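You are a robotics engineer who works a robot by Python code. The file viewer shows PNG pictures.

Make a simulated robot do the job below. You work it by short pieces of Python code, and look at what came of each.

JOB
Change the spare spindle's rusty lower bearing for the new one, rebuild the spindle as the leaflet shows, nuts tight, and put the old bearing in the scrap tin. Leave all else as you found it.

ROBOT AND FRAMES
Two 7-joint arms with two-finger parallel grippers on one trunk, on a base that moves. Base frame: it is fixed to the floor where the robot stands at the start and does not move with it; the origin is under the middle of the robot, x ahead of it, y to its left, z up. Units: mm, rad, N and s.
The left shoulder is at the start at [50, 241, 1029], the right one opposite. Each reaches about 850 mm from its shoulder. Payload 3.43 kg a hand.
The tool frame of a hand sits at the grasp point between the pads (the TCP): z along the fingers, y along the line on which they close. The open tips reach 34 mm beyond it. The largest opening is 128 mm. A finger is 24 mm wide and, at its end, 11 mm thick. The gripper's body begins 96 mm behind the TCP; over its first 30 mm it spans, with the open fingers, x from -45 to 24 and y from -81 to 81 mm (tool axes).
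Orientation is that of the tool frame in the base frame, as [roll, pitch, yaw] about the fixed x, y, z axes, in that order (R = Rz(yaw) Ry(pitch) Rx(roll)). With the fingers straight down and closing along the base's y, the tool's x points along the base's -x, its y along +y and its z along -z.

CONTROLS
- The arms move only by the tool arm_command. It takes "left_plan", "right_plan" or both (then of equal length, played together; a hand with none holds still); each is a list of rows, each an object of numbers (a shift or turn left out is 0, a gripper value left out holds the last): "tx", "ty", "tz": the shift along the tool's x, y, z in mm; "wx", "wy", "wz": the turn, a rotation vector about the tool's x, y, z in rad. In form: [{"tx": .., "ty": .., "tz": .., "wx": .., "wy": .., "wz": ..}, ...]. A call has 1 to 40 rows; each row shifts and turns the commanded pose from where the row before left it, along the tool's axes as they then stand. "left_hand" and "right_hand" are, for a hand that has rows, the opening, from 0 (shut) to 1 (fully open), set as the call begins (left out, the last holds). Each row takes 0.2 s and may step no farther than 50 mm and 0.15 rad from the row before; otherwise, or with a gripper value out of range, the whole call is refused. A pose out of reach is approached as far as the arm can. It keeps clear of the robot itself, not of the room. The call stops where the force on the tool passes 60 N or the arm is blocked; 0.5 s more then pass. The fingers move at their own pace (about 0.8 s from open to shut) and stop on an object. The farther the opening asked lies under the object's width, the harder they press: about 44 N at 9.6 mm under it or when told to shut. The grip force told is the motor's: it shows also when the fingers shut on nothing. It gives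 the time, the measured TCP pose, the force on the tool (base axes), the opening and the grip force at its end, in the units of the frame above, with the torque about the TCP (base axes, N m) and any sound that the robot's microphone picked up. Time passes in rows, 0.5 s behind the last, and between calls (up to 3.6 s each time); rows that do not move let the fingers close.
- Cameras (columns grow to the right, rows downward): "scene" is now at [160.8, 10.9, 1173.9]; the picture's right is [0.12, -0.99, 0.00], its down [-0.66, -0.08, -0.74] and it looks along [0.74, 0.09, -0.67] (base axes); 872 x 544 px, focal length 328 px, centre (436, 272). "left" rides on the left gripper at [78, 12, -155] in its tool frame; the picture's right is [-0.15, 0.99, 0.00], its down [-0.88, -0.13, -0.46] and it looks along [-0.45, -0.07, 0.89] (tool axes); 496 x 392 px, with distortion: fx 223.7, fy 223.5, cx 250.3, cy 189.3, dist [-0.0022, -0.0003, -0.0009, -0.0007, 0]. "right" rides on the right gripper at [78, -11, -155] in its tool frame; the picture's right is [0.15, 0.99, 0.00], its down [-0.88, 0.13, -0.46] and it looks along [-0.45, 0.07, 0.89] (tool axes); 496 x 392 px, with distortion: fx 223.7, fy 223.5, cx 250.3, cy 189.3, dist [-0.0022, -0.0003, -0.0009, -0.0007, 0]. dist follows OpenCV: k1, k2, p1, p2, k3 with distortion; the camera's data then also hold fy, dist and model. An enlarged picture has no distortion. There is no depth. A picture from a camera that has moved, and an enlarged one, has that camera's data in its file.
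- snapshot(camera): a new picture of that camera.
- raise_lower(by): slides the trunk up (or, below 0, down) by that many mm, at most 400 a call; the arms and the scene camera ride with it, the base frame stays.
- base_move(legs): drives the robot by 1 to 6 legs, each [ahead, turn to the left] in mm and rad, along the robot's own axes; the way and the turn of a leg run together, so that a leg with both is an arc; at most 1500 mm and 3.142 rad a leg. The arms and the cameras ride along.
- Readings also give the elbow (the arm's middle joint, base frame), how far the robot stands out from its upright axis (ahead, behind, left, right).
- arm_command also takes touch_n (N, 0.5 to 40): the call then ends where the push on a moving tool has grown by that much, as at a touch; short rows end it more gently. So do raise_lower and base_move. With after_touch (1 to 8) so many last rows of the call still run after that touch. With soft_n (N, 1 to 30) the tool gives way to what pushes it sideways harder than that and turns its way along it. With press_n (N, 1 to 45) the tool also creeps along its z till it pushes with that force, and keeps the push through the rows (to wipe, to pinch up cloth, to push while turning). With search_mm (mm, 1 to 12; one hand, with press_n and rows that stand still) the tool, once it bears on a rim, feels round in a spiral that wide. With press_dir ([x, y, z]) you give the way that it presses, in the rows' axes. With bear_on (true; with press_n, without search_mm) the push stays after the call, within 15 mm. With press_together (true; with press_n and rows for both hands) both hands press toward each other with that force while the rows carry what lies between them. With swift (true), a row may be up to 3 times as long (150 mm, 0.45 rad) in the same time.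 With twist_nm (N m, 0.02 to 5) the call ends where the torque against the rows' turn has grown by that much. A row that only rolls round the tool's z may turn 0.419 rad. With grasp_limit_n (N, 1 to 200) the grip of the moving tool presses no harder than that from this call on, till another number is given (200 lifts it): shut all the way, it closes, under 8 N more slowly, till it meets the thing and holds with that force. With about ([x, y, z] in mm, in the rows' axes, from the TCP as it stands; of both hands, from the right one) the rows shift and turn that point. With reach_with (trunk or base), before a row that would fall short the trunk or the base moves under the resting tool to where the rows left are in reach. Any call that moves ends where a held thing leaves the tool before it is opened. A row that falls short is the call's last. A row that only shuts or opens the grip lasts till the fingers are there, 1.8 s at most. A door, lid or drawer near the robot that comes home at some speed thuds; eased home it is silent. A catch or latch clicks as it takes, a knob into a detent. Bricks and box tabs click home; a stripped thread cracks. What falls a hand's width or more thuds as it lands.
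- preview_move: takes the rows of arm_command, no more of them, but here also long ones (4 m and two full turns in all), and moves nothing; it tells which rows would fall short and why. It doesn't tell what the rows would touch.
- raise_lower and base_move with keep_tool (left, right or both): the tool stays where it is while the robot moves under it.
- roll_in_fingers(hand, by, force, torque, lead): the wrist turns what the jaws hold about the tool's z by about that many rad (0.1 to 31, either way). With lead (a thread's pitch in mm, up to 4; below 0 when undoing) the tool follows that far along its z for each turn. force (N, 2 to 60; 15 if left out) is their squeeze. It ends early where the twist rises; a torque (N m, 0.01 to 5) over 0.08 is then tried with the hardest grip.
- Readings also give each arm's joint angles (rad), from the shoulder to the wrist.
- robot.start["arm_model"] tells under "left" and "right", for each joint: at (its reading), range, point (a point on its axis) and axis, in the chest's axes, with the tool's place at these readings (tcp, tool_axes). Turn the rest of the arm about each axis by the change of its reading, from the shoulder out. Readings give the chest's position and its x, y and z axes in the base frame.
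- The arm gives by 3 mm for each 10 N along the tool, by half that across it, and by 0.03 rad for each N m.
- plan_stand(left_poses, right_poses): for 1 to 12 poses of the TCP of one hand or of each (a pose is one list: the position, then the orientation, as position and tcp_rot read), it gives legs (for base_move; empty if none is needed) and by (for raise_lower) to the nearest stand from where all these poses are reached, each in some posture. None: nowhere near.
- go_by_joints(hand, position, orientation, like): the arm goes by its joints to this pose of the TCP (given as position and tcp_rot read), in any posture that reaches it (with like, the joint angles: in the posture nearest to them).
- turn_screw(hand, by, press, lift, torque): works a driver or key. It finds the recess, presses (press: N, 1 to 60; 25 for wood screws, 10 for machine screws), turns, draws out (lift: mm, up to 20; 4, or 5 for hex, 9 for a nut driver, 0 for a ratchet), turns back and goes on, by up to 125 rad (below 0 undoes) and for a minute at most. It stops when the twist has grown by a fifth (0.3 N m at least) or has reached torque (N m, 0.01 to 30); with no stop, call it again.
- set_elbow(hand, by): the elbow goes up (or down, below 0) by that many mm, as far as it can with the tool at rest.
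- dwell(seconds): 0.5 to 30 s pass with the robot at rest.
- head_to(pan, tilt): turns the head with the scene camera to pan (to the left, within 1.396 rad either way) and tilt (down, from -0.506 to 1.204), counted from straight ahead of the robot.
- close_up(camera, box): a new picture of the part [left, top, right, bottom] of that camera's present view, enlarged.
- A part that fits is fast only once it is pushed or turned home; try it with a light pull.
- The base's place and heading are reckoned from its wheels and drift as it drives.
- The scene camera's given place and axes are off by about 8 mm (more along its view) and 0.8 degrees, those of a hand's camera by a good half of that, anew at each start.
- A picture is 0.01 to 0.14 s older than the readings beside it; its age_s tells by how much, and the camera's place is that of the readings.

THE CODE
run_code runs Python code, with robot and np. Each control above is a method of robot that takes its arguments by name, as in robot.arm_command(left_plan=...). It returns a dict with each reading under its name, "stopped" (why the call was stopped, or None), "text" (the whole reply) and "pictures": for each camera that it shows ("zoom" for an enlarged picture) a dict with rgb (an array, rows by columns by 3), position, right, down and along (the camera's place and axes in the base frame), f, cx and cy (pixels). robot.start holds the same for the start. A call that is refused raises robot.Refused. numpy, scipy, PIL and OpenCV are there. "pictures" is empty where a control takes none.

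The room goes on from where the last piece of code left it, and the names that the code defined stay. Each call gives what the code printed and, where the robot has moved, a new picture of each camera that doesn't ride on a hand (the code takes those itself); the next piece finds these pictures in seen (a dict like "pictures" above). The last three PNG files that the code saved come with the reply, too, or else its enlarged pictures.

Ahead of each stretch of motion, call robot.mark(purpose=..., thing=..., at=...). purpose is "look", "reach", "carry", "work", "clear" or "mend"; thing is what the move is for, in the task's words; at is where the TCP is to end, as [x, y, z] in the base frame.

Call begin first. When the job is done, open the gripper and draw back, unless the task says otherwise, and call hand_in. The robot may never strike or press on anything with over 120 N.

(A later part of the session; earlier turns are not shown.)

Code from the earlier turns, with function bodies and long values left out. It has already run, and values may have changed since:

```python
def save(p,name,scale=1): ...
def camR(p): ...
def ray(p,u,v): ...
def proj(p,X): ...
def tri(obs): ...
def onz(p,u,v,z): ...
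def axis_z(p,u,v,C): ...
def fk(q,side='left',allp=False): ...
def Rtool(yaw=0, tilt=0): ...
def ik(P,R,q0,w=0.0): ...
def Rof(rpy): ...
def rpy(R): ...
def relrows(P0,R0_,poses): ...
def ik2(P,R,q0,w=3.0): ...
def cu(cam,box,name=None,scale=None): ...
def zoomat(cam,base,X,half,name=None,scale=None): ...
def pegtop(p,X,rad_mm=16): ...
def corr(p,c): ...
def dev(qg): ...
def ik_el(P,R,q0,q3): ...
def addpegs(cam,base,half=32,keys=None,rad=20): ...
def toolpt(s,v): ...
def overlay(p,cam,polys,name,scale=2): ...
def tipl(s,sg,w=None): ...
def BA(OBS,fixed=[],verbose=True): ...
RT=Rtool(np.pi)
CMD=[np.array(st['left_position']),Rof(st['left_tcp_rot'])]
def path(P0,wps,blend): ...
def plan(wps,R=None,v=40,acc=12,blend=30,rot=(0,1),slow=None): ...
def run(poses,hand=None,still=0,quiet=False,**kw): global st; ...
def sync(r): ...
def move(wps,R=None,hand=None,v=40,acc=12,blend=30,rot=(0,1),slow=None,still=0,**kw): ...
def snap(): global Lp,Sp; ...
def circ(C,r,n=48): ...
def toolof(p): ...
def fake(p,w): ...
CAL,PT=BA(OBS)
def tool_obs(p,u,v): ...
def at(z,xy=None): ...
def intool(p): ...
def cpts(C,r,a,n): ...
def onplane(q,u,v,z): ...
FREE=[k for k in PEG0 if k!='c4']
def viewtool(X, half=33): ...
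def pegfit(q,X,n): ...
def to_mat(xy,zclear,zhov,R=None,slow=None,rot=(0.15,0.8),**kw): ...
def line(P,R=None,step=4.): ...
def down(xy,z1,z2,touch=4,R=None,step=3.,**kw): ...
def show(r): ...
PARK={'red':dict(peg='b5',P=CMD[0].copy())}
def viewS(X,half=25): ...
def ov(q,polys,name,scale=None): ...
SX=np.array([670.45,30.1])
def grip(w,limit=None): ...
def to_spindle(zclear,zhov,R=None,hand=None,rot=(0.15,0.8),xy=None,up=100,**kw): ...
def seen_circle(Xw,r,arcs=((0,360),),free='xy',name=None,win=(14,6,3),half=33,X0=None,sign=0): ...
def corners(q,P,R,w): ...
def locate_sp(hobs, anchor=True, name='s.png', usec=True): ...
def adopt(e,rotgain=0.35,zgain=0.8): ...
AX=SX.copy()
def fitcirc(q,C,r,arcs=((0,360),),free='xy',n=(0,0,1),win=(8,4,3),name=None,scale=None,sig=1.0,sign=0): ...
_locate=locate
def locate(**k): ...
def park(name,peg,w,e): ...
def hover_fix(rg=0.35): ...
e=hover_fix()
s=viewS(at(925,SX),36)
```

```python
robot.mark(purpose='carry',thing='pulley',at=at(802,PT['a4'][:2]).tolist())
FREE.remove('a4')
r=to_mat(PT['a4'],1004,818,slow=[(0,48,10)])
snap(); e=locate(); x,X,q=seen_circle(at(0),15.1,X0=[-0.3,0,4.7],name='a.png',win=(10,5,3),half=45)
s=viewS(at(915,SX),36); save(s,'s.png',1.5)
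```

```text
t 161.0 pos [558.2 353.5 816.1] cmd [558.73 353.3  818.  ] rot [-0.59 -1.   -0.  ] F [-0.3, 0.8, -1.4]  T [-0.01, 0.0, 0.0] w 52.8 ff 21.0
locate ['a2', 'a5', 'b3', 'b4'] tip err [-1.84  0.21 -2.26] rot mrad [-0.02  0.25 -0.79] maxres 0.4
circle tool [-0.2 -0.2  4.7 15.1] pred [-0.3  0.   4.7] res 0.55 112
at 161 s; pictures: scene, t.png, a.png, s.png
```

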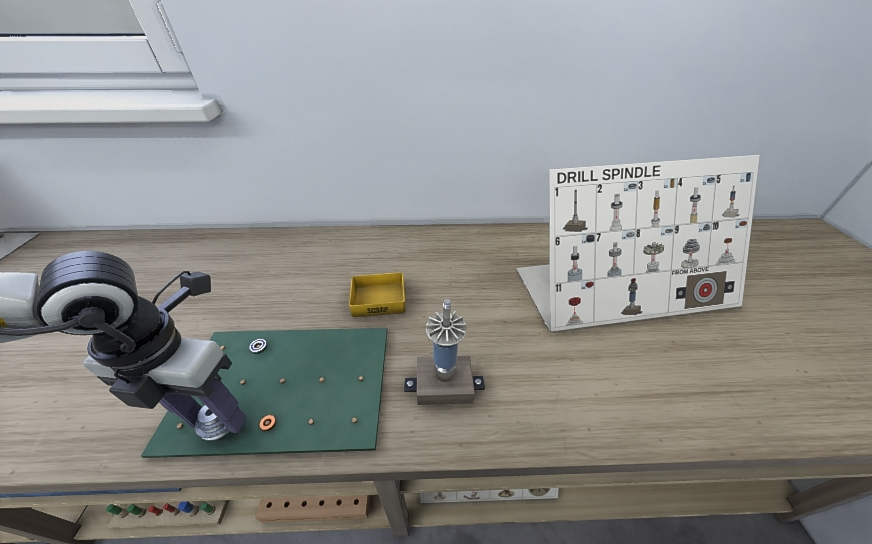

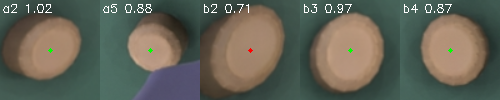

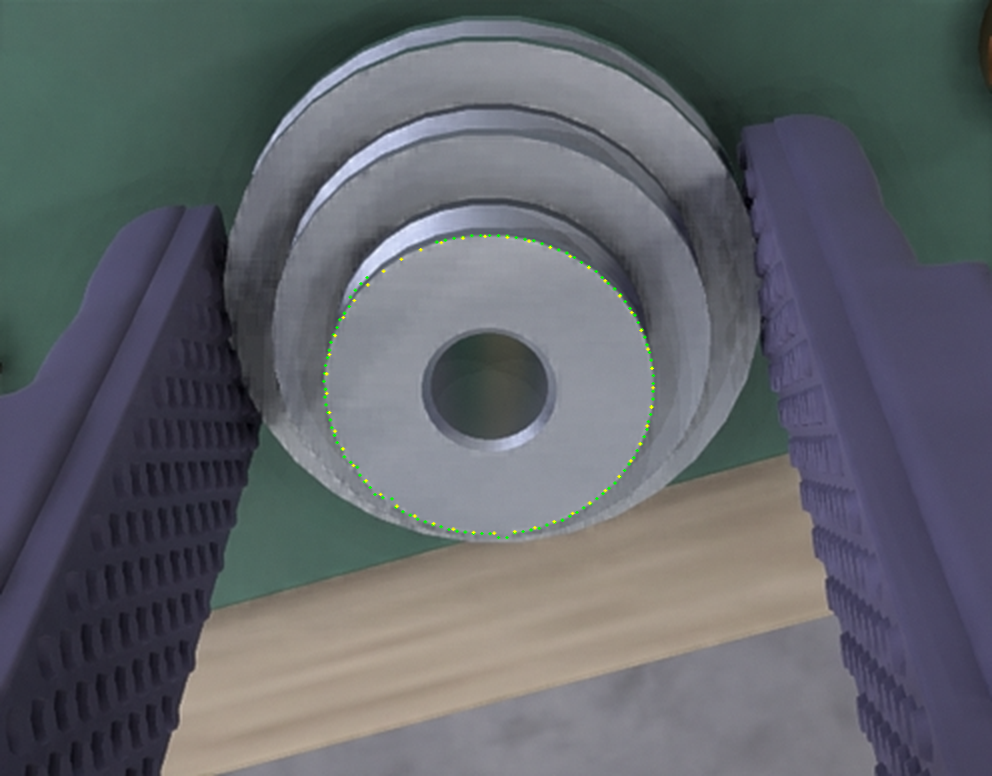

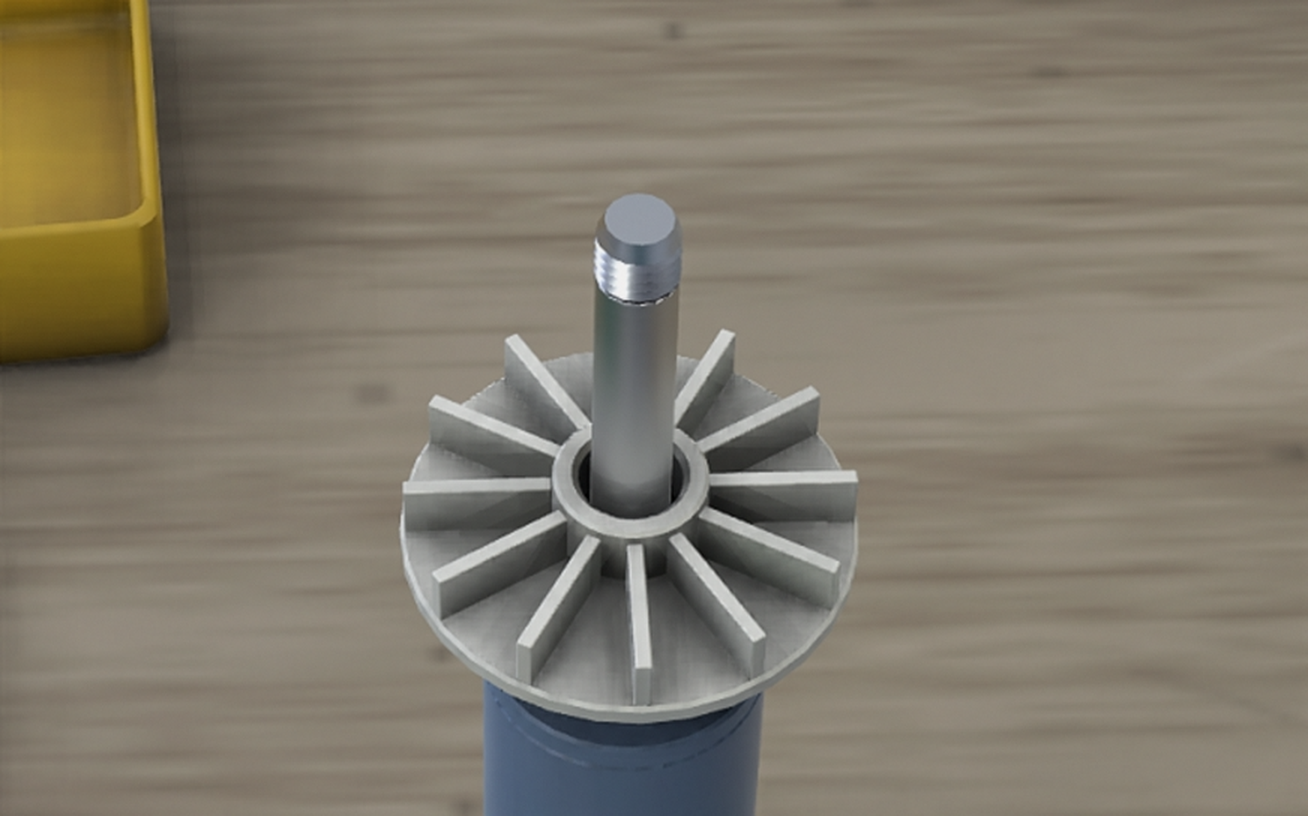

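```python
adopt(e,0.3,0.7)
r=down(PT['a4'][:2]+[0.2,0],810,799,touch=3,step=2.5)
A=onz(s,404/1.5,487/1.5,916.2);B=onz(s,857/1.5,476/1.5,916.2); print(A,B,np.linalg.norm(A-B),np.arctan2(-(A-B)[0],(A-B)[1]))
print(fitcirc(s,at(906.2),28,free='yzr',arcs=((110,250),),win=(3,2,2)), fitcirc(s,at(918.2),9.5,free='yzr',arcs=((60,300),),win=(3,2,2)))
snap(); e=locate(); x,X,q=seen_circle(at(0),15.1,X0=[-0.3,0,4.7],name='a.png',win=(10,5,3),half=45)
```

```text
t 162.9 pos [561.4 353.5 803.6] cmd [558.93 353.3  803.6 ] rot [-0.59  1.    0.  ] F [-0.5, -0.2, -0.5]  T [0.02, 0.0, 0.03] w 52.8 ff 20.4
    ["stopped in row 7 (left hand): the force on the tool changed by as much as was asked; the commanded pose now lies on the row's line, as far along as the tool got"]
[666.56  57.35 916.2 ] [674.85   2.72 916.2 ] 55.24872006696239 0.150680608816582
(array([670.45,  30.05, 906.33,  28.05]), 0.24758602547945202, 44) (array([670.45,  30.04, 917.56,   9.57]), 0.012195155140559369, 76)
locate ['a2', 'b2', 'b3', 'b4'] tip err [ 0.91  0.3  -1.01] rot mrad [0.35 0.53 0.4 ] maxres 1.0
circle tool [-0.13 -0.18  4.7  15.1 ] pred [-0.3  0.   4.7] res 0.48 105
at 163 s; pictures: scene, t.png, a.png
```

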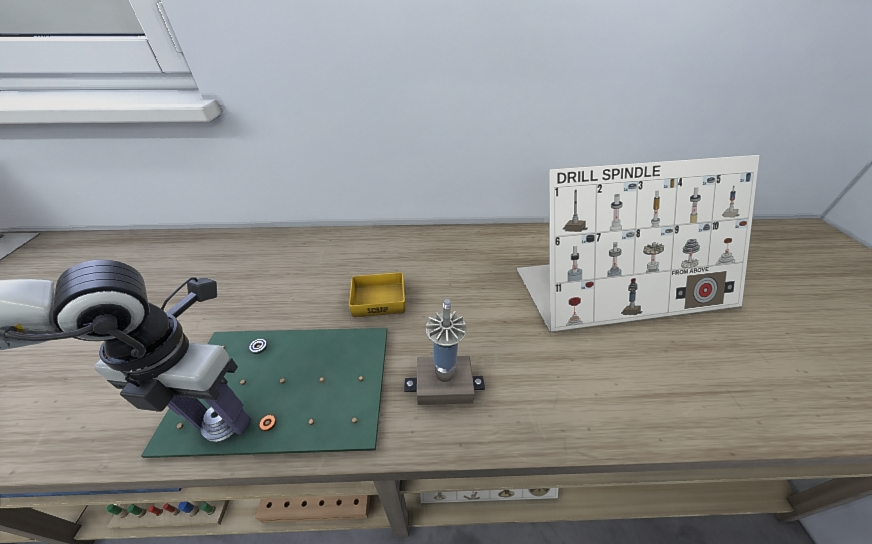

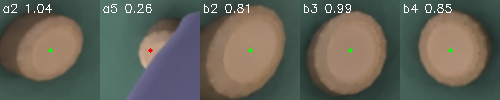

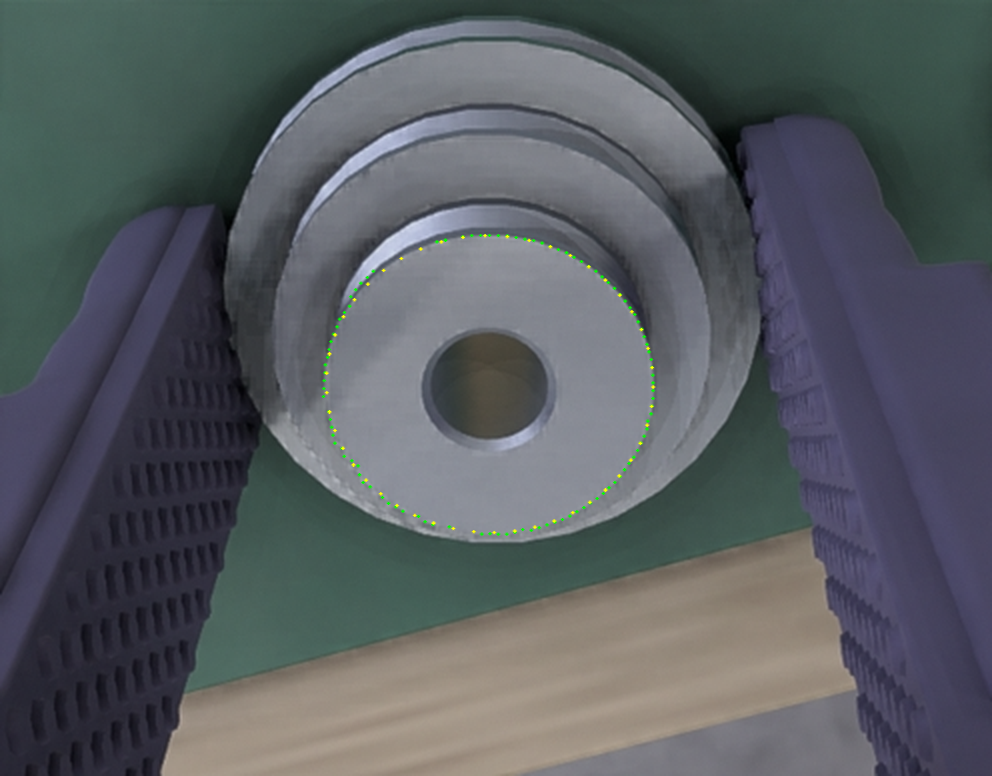

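```python
CMD[0][2]=802.6
park('pulley','a4',68,e)
RF=Rtool(np.pi+0.151)
robot.mark(purpose='reach',thing='fan',at=at(940.6).tolist())
to_spindle(1005,985,R=RF,hand=70)
e=hover_fix()
```

```text
t 163.4 pos [561.6 353.6 803.7] cmd [559.56 353.51 802.6 ] rot [-0.59  1.    0.  ] F [0.4, -0.3, 0.0] [-0.53, -0.23, -0.56] T [0.01, -0.01, 0.02] w 67.8 ff 0.1
t 166.8 pos [672.1  29.8 987.4] cmd [670.45  30.1  985.  ] rot [-2.56 -0.39 -3.  ] F [0.7, 0.6, 0.7]  T [0.03, 0.01, 0.0] w 69.9 ff 0.0
circle tool [-1.47 -1.04 22.2   4.  ] pred [ 0.   0.  22.2] res 0.34 116
anchor [0.   0.02 0.09] 0.0 120
tip err [ 2.44 -0.82  1.97] res [ 0.4  -0.07  0.54 -0.07  0.19  0.46]
at 167 s; pictures: scene, a.png, s.png
```

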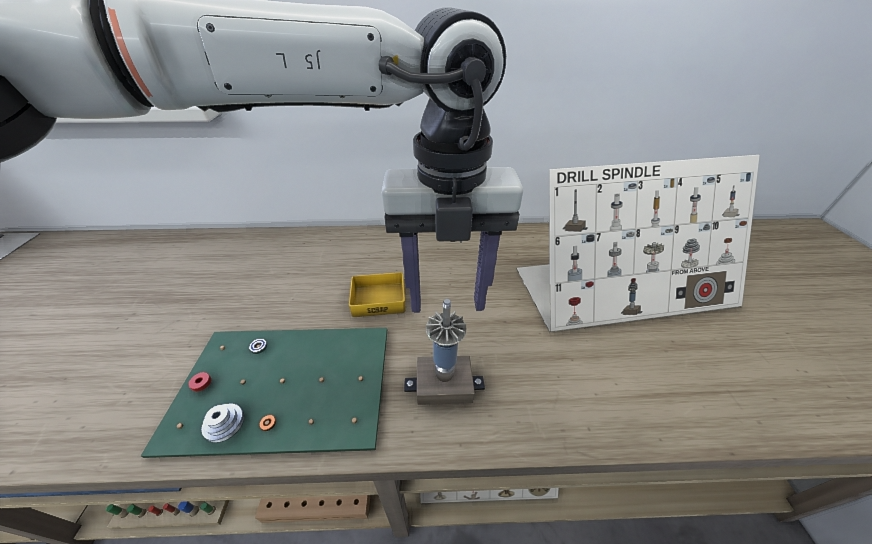

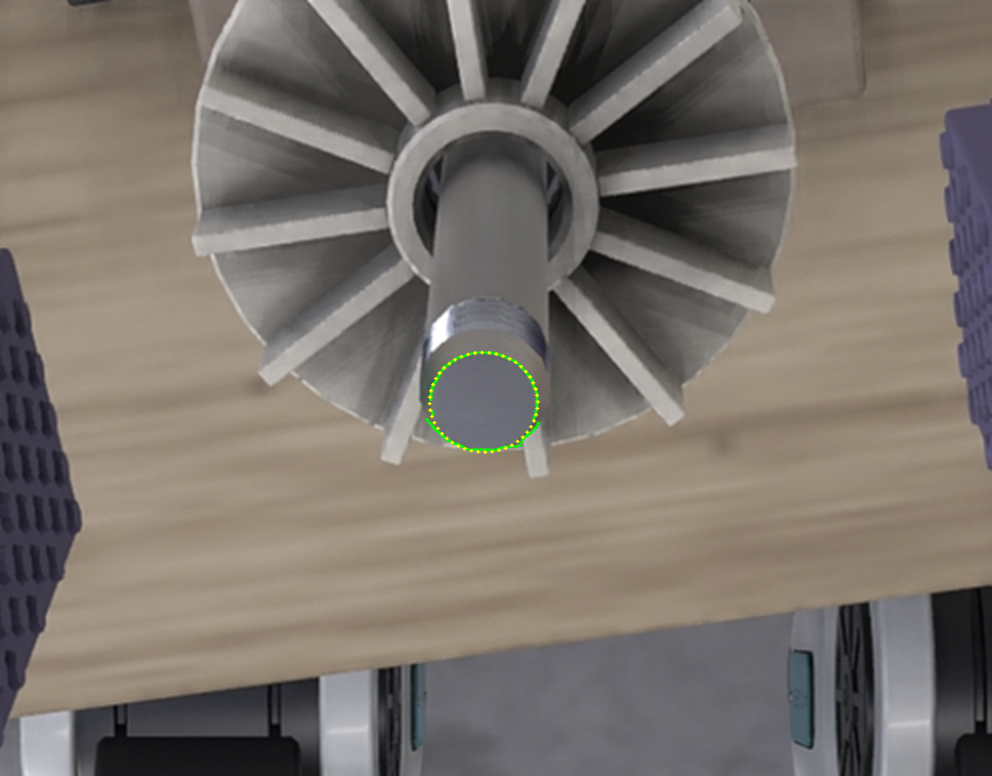

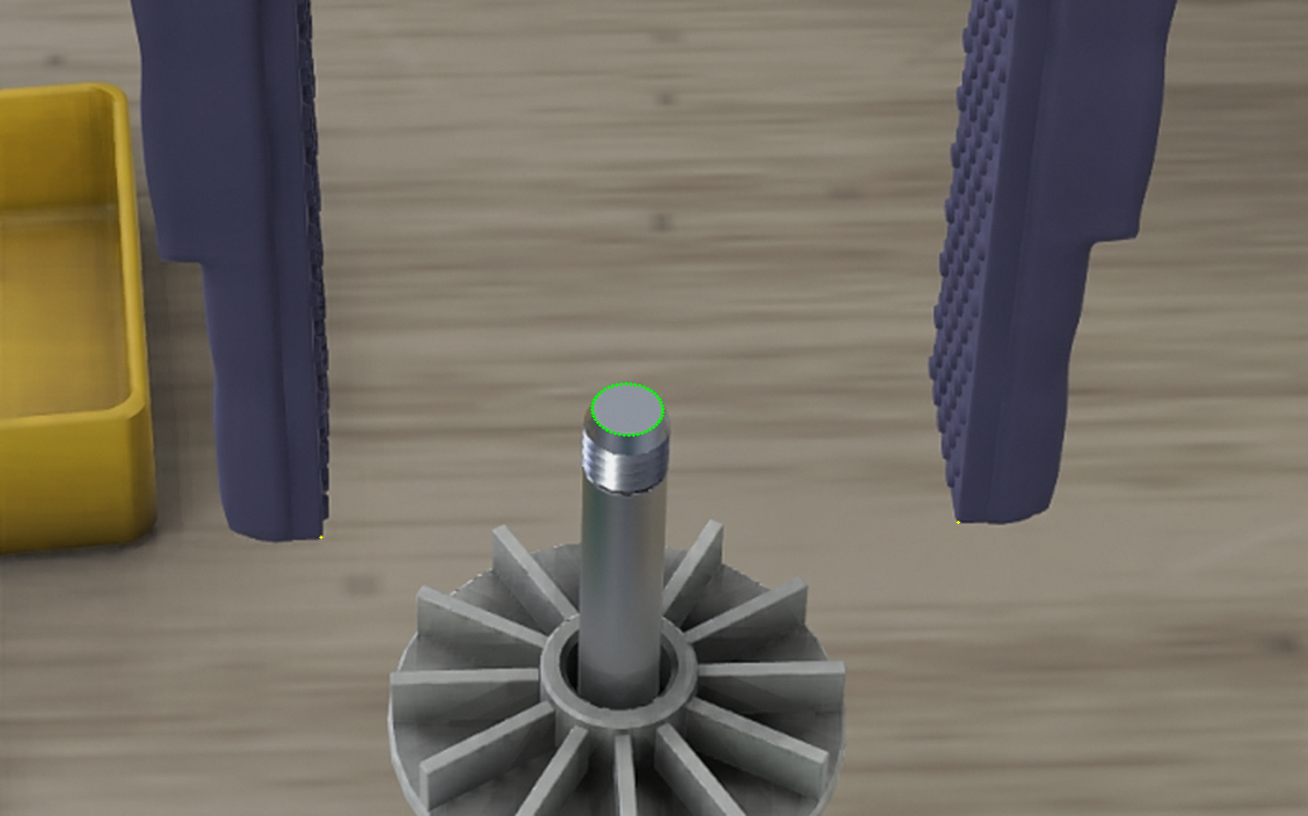

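```python
adopt(e,0.3,1.0)
move([at(940.6)],RF,v=22,acc=8)
grip(0,18)
snap(); x,X,q=seen_circle(at(917.6),9.55,arcs=((-140,140),),name='a.png',win=(10,5,3),half=45)
s=viewS(at(915,SX),36); save(s,'s.png',1.5)
```

```text
t 168.2 pos [668.   32.  942.1] cmd [670.45  30.1  940.6 ] rot [-4.54 -0.68 -3.  ] F [0.6, -0.3, -0.5]  T [0.02, -0.01, -0.03] w 69.9 ff 0.1
t 169.5 pos [668.1  31.6 942. ] cmd [670.45  30.1  940.6 ] rot [ 1.28  2.21 -4.  ] F [0.4, -0.4, -0.4] [0.14, 0.0, -0.22] T [0.01, 0.03, 0.0] w 55.0 ff 15.9
circle tool [ 1.25 -0.1  23.    9.55] pred [ 0.  0. 23.] res 0.25 94
at 170 s; pictures: scene, a.png, s.png
```

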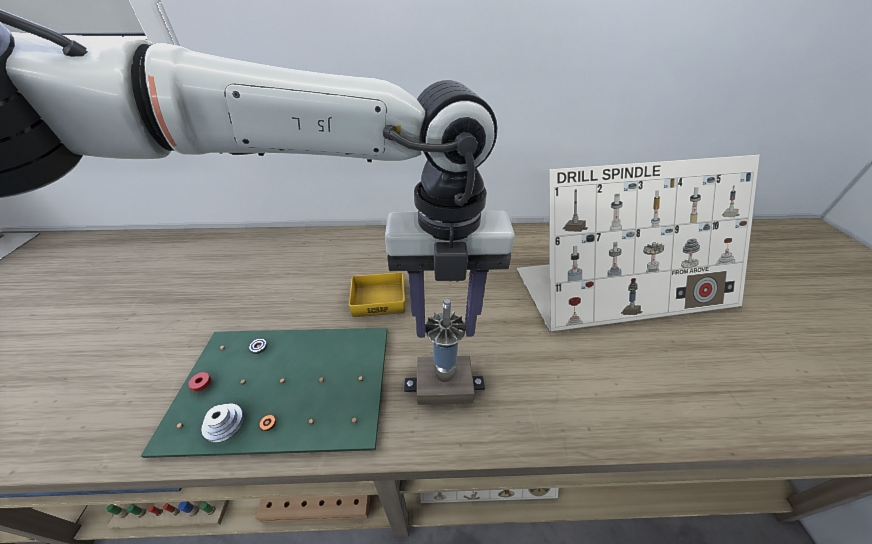

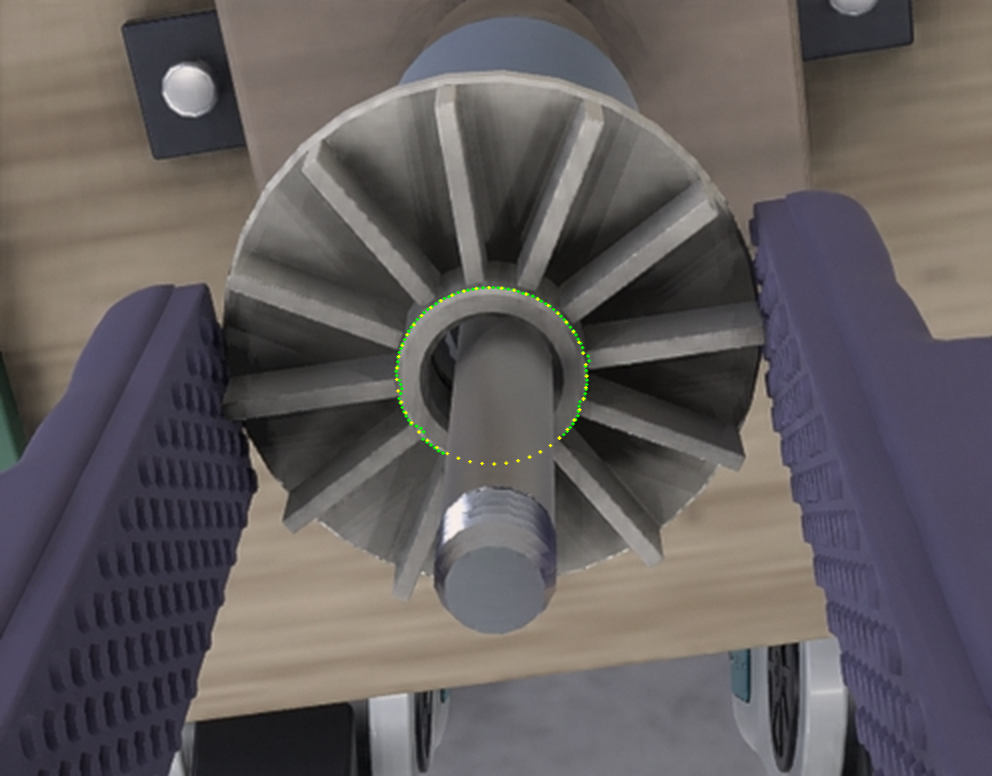

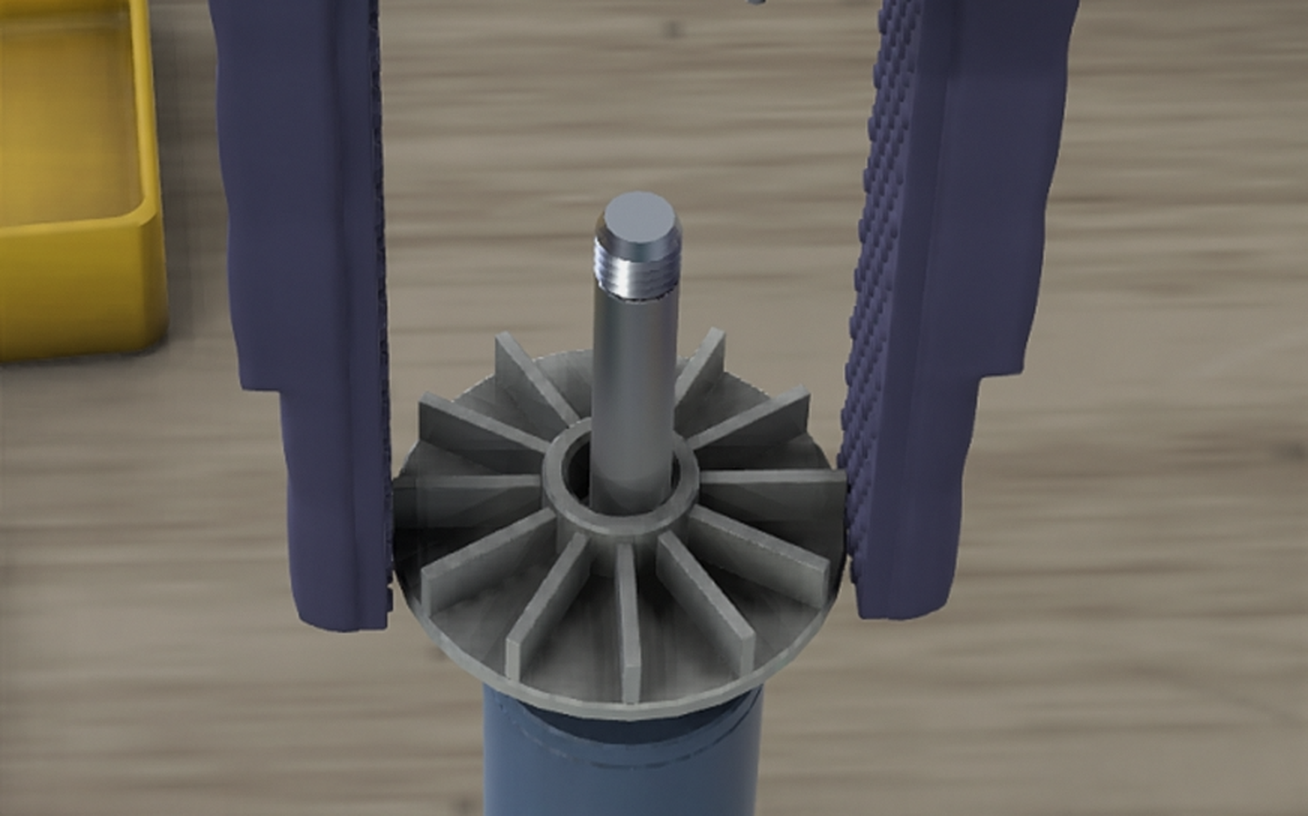

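```python
x,X,q=seen_circle(PT['tip'],4,win=(18,6,3)); e=locate_sp([(PT['tip'],x[:3])])
adopt(e*0.7,0.2,1.0)
def to_mat(xy,zclear,zhov,R=None,slow=None,rot=(0.15,0.8),off=(0,0),**kw):
    xy=np.array(xy[:2]); ax=AX-np.array(off); d=(xy-ax)/np.linalg.norm(xy-ax); D=np.linalg.norm(xy-ax)
    w=[at(CMD[0][2]+8,ax),at(zclear+22,ax)]
    if D>230: w+=[at(zclear+22,ax+d*110),at(zhov+100,xy)]; bl=[4,22,70,70]
    else: w+=[at(zclear+22,xy)]; bl=[4,22,70]
    return move(w+[at(zhov,xy)],RT if R is None else R,blend=bl,v=45,rot=rot,slow=slow,still=1,**kw)
robot.mark(purpose='carry',thing='fan',at=at(802,PT['a2'][:2]).tolist())
FREE.remove('a2')
r=to_mat(PT['a2'],1004,818,R=RF,slow=[(0,60,14)],off=(1,0))
snap(); e=locate(); x,X,q=seen_circle(at(0),9.55,X0=[1.25,0,23],name='a.png',win=(10,5,3),half=45)
s=viewS(at(900,SX),36); save(s,'s.png',1.5)
```

```text
circle tool [  1.39   0.88 -22.2    4.  ] pred [ -0.   -0.  -22.2] res 0.24 108
anchor [ 0.   -0.05 -0.08] 0.02 120
tip err [-1.83  0.83 -0.41] res [ 0.48 -0.08  0.85 -0.08  0.34 -0.12]
t 173.3 pos [577.4 226.2 818.3] cmd [578.36 224.37 818.  ] rot [ 1.28  2.21 -4.  ] F [-0.4, 0.3, -0.8]  T [-0.01, 0.01, -0.01] w 55.0 ff 15.2
locate ['a1', 'b1', 'b2', 'b3', 'b4'] tip err [-1.44  1.76 -0.57] rot mrad [ 2.25 -0.31 -4.39] maxres 1.0
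circle tool [ 1.22 -0.18 23.    9.55] pred [ 1.25  0.   23.  ] res 0.49 120
at 173 s; pictures: scene, t.png, a.png, s.png
```

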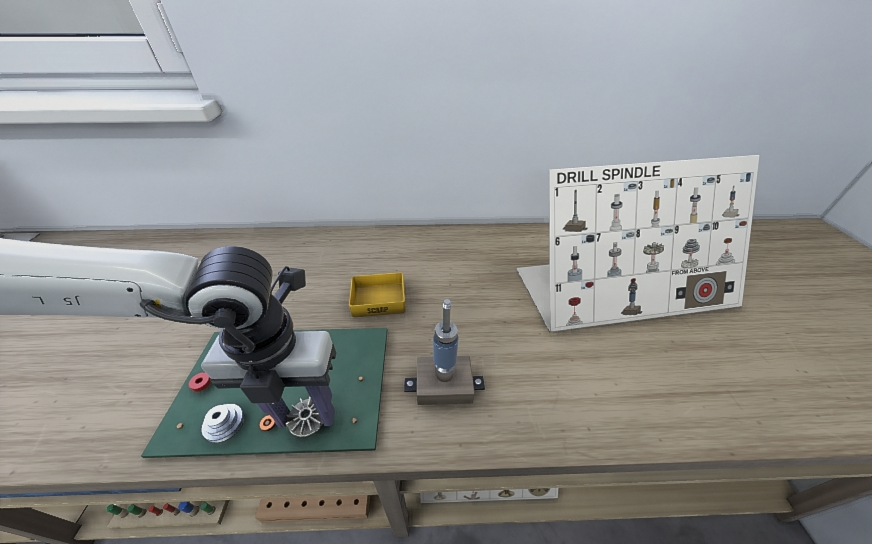

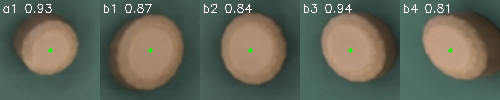

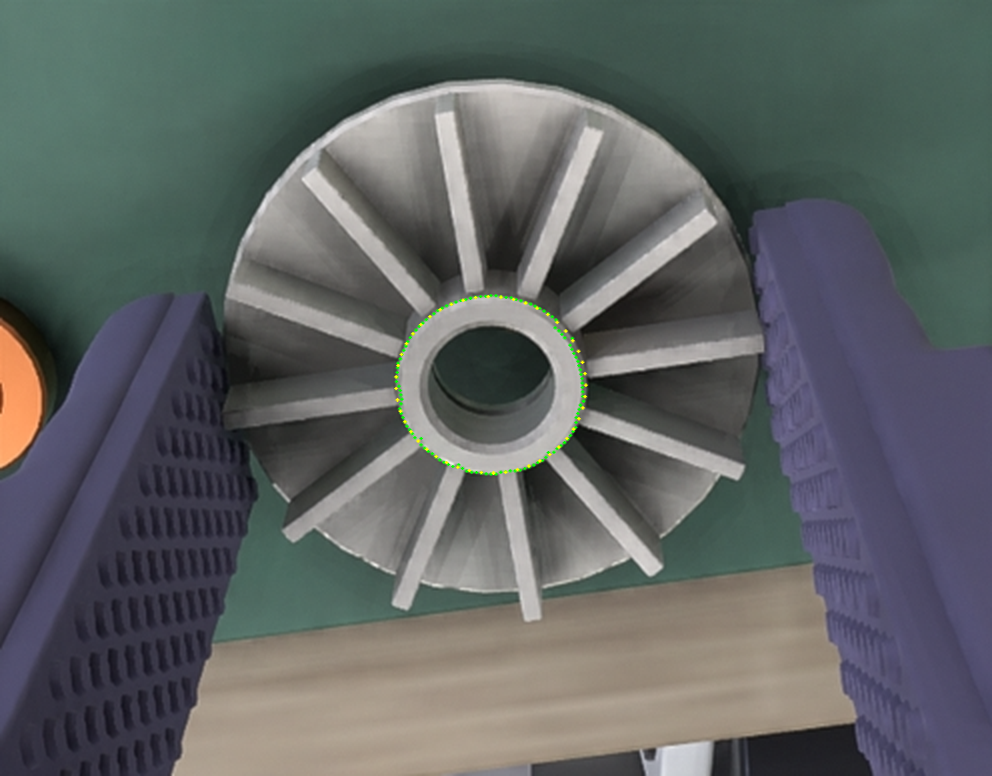

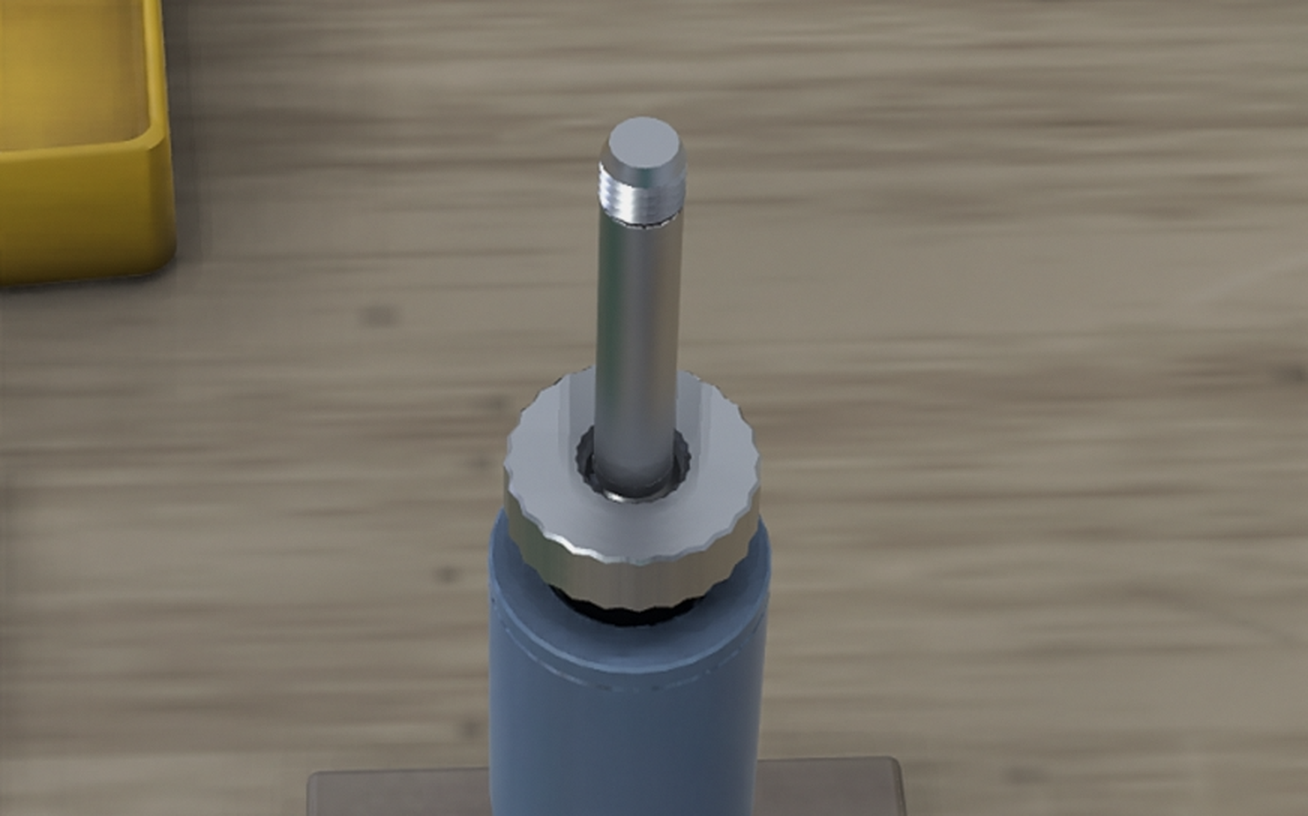

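```python
adopt(e,0.4,0.7)
r=down(PT['a2'][:2]-(RF@[1.25,0,0])[:2],810,799,touch=3,step=2.5,R=RF)
print('nut top',fitcirc(s,at(906),15.7,free='yzr',arcs=((40,100),(260,320)),win=(4,3,2)))
print('nut bottom',fitcirc(s,at(896.5),15.7,free='yz',arcs=((130,230),),win=(4,3,2)))
print('quill top',fitcirc(s,at(886),18,free='yz',arcs=((110,250),),win=(6,3,2)))
ov(s,[circ(at(906.2),16),circ(at(896.2),16),circ(at(886.2),18),circ(at(886.2),11)],'s.png')
snap(); e=locate(); x,X,q=seen_circle(at(0),9.55,X0=[1.25,0,23],name='a.png',win=(10,5,3),half=45)
```

```text
t 175.4 pos [578.6 223.3 802.4] cmd [577.13 224.18 802.4 ] rot [ 1.28  2.21 -4.  ] F [-0.3, 0.5, 0.2]  T [-0.05, -0.01, -0.01] w 55.0 ff 16.1
    ["stopped in row 7 (left hand): the force on the tool changed by as much as was asked; the commanded pose now lies on the row's line, as far along as the tool got"]
nut top (array([670.45,  30.26, 905.3 ,  15.58]), 0.605980728554032, 38)
nut bottom (array([670.45,  30.1 , 896.23,  15.7 ]), 0.7540463139319863, 34)
quill top (array([670.45,  30.11, 886.3 ,  18.  ]), 0.0376475775748755, 43)
locate ['a1', 'b1', 'b2', 'b3', 'b4'] tip err [ 0.05 -0.88 -1.5 ] rot mrad [ 2.73 -0.62 -4.3 ] maxres 1.4
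circle tool [ 1.22 -0.18 23.    9.55] pred [ 1.25  0.   23.  ] res 0.26 120
at 175 s; pictures: scene, s.png, t.png, a.png
```

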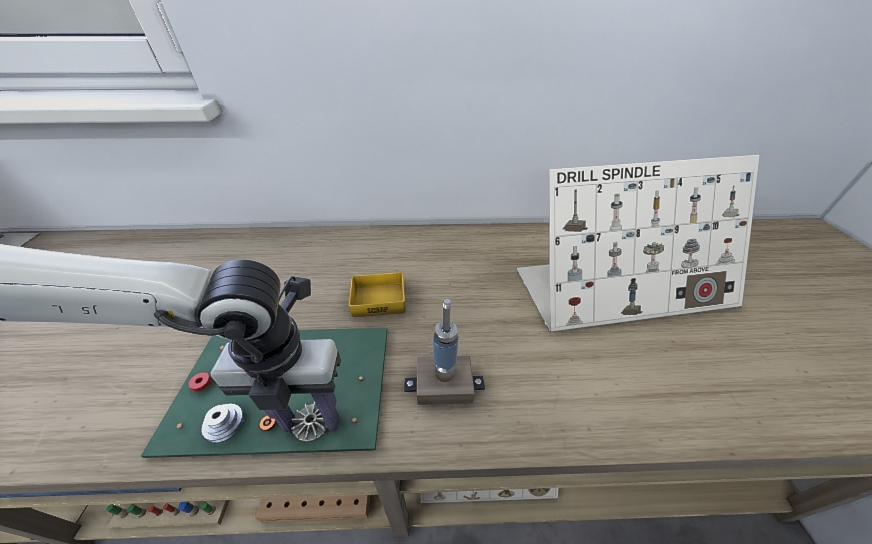

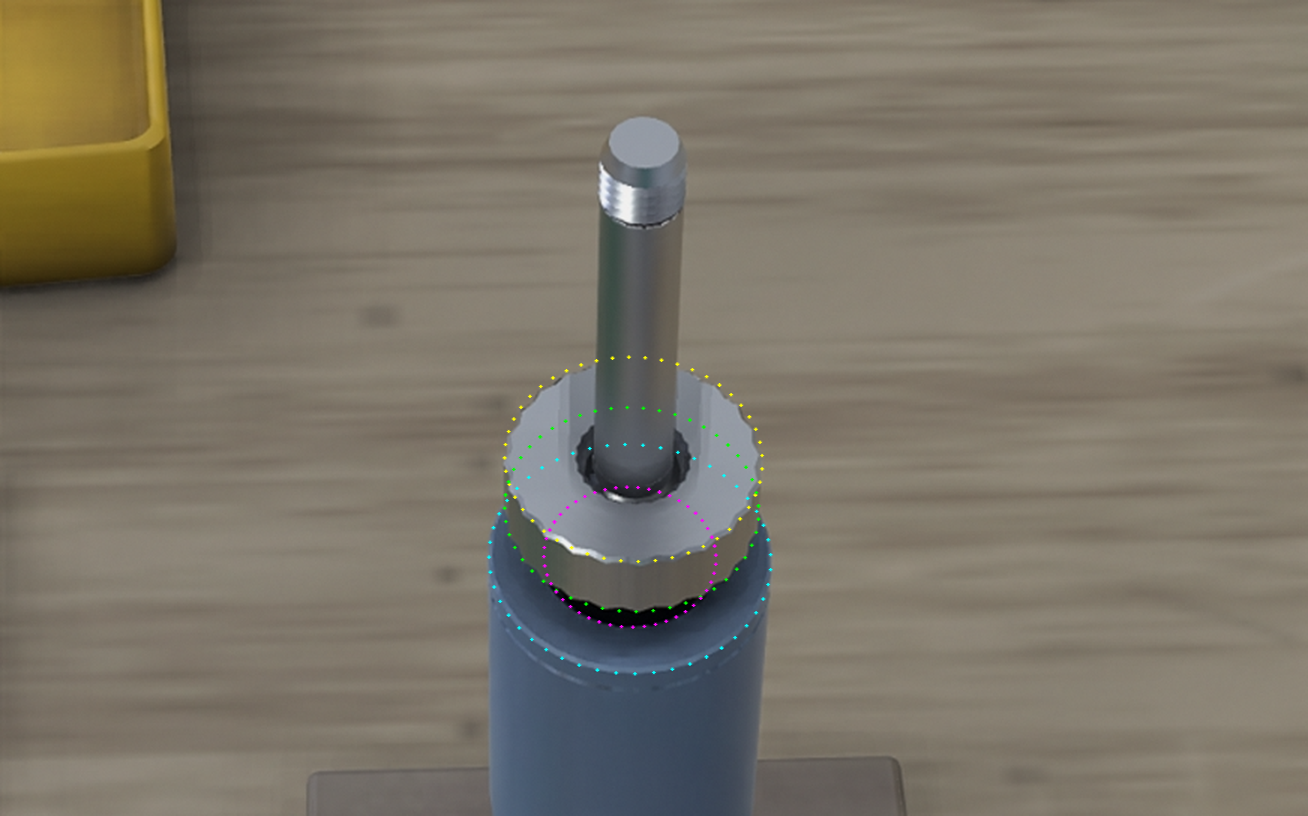

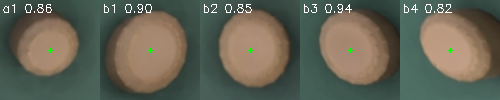

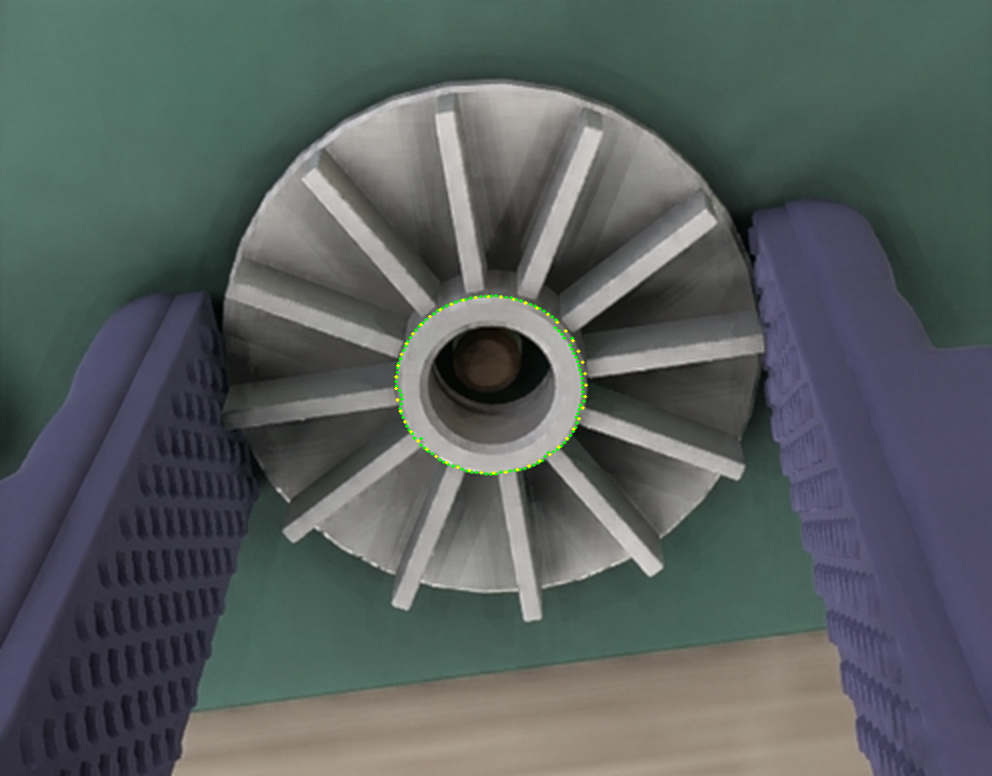

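```python
CMD[0][2]=801.6
park('fan','a2',68,e)
robot.mark(purpose='reach',thing='knurled steel nut',at=at(931).tolist())
to_spindle(1005,965,R=RT)
e=hover_fix()
```

```text
t 176.2 pos [578.7 223.3 802.4] cmd [577.16 223.57 801.6 ] rot [ 1.28  2.21 -4.  ] F [-0.5, 0.1, -0.9] [0.25, 0.48, 0.06] T [0.0, 0.03, 0.01] w 67.9 ff 0.1
t 179.5 pos [670.8  28.9 964. ] cmd [670.45  30.1  965.  ] rot [-2.59  1.   -2.  ] F [-0.5, -0.1, -0.1]  T [0.02, 0.01, 0.0] w 67.9 ff 0.2
circle tool [-0.89 -1.99  2.2   4.  ] pred [0.  0.  2.2] res 0.22 115
anchor [ 0.   -0.03 -0.09] 0.25 120
tip err [ 0.63 -1.99 -0.48] res [ 0.05 -0.06  0.28 -0.08 -0.43  0.12]
at 180 s; pictures: scene, a.png, s.png
```

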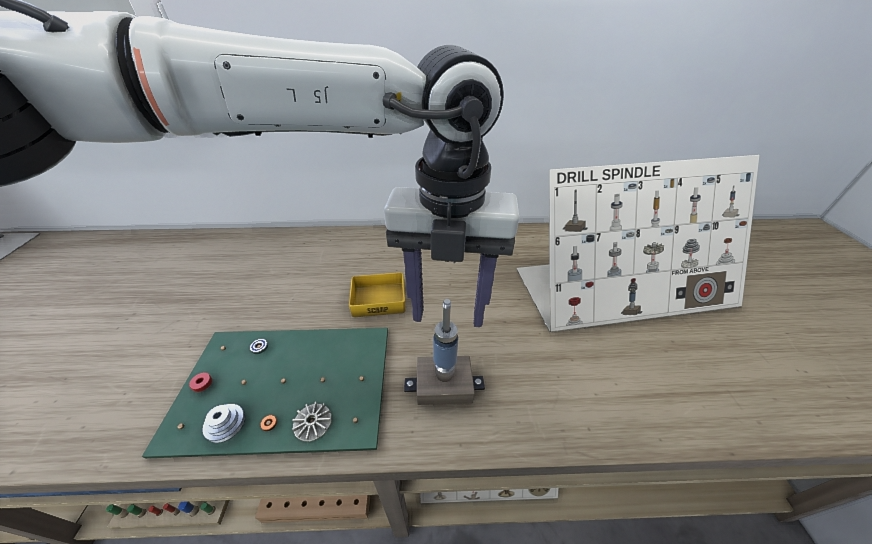

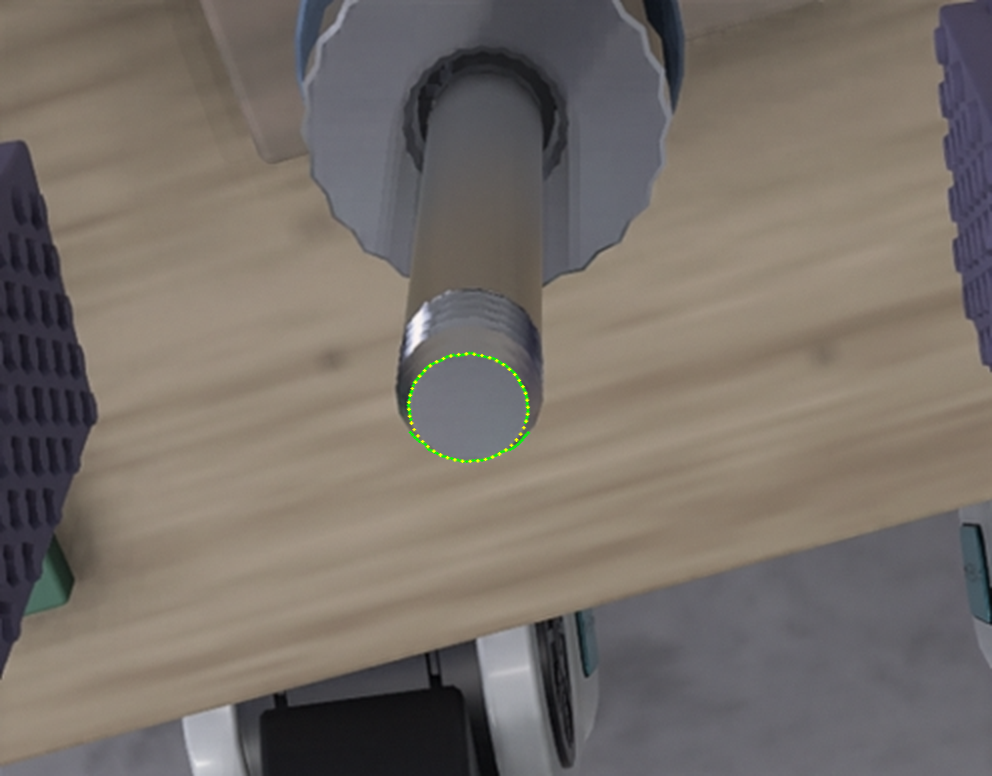

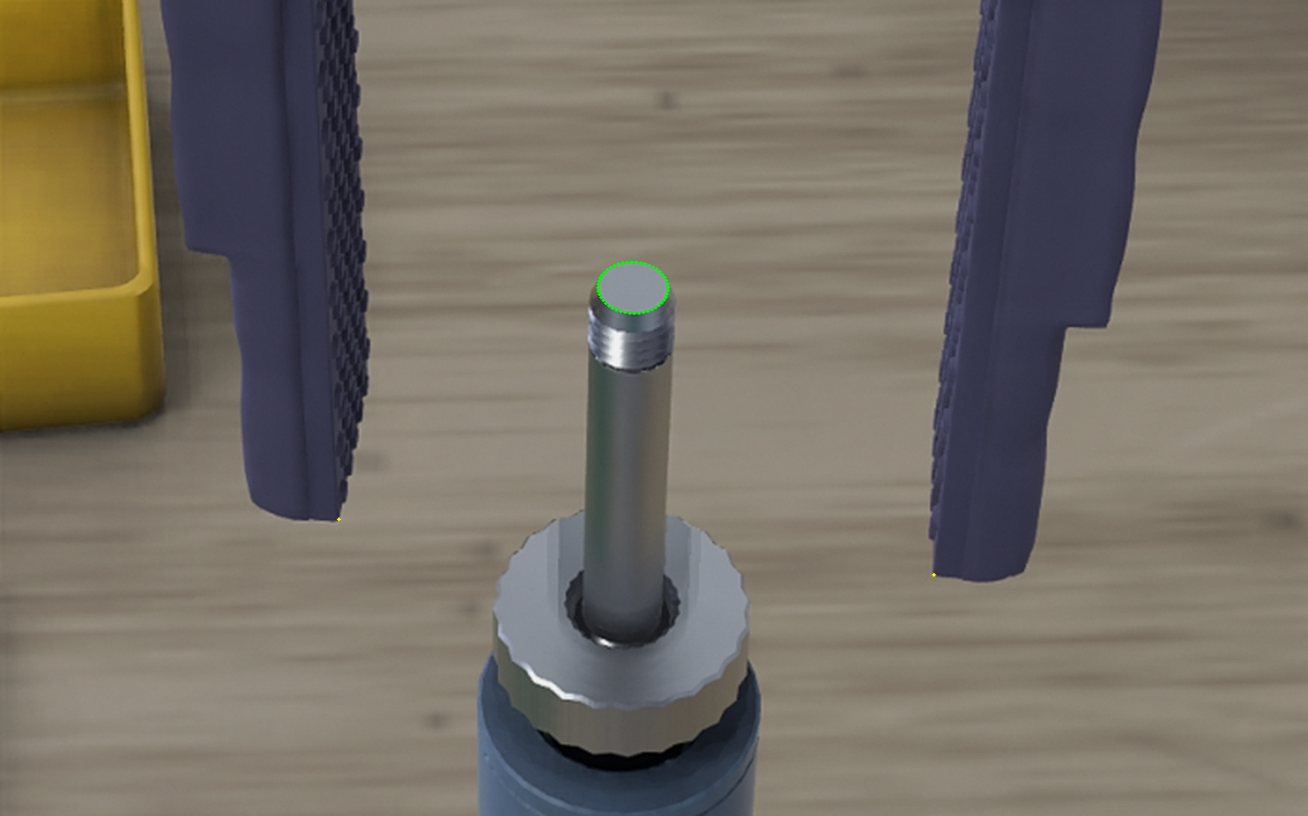

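```python
adopt(e*0.85,0.3,1.0)
move([at(931.2)],RT,v=18,acc=8,hand=44,still=1)
e=hover_fix(); x,X,q=seen_circle(at(905.6),15.6,arcs=((30,150),(210,330)),name='a.png',win=(10,5,3))
```

```text
t 181.0 pos [670.3  31.4 931.7] cmd [670.45  30.1  931.2 ] rot [-1.59  1.   -2.  ] F [0.0, 0.0, 0.1]  T [0.02, -0.04, 0.01] w 44.1 ff 0.6
circle tool [  0.93   0.59 -31.6    4.  ] pred [ -0.    0.  -31.6] res 1.23 63
anchor [ 0.   -0.1  -0.03] 0.04 120
tip err [-0.58  0.71  0.62] res [ 0.95 -0.02  0.33  0.27  2.61  0.1 ]
circle tool [-1.59  1.16 25.6  15.6 ] pred [ 0.  -0.  25.6] res 0.96 73
at 181 s; pictures: scene, s.png, a.png
```

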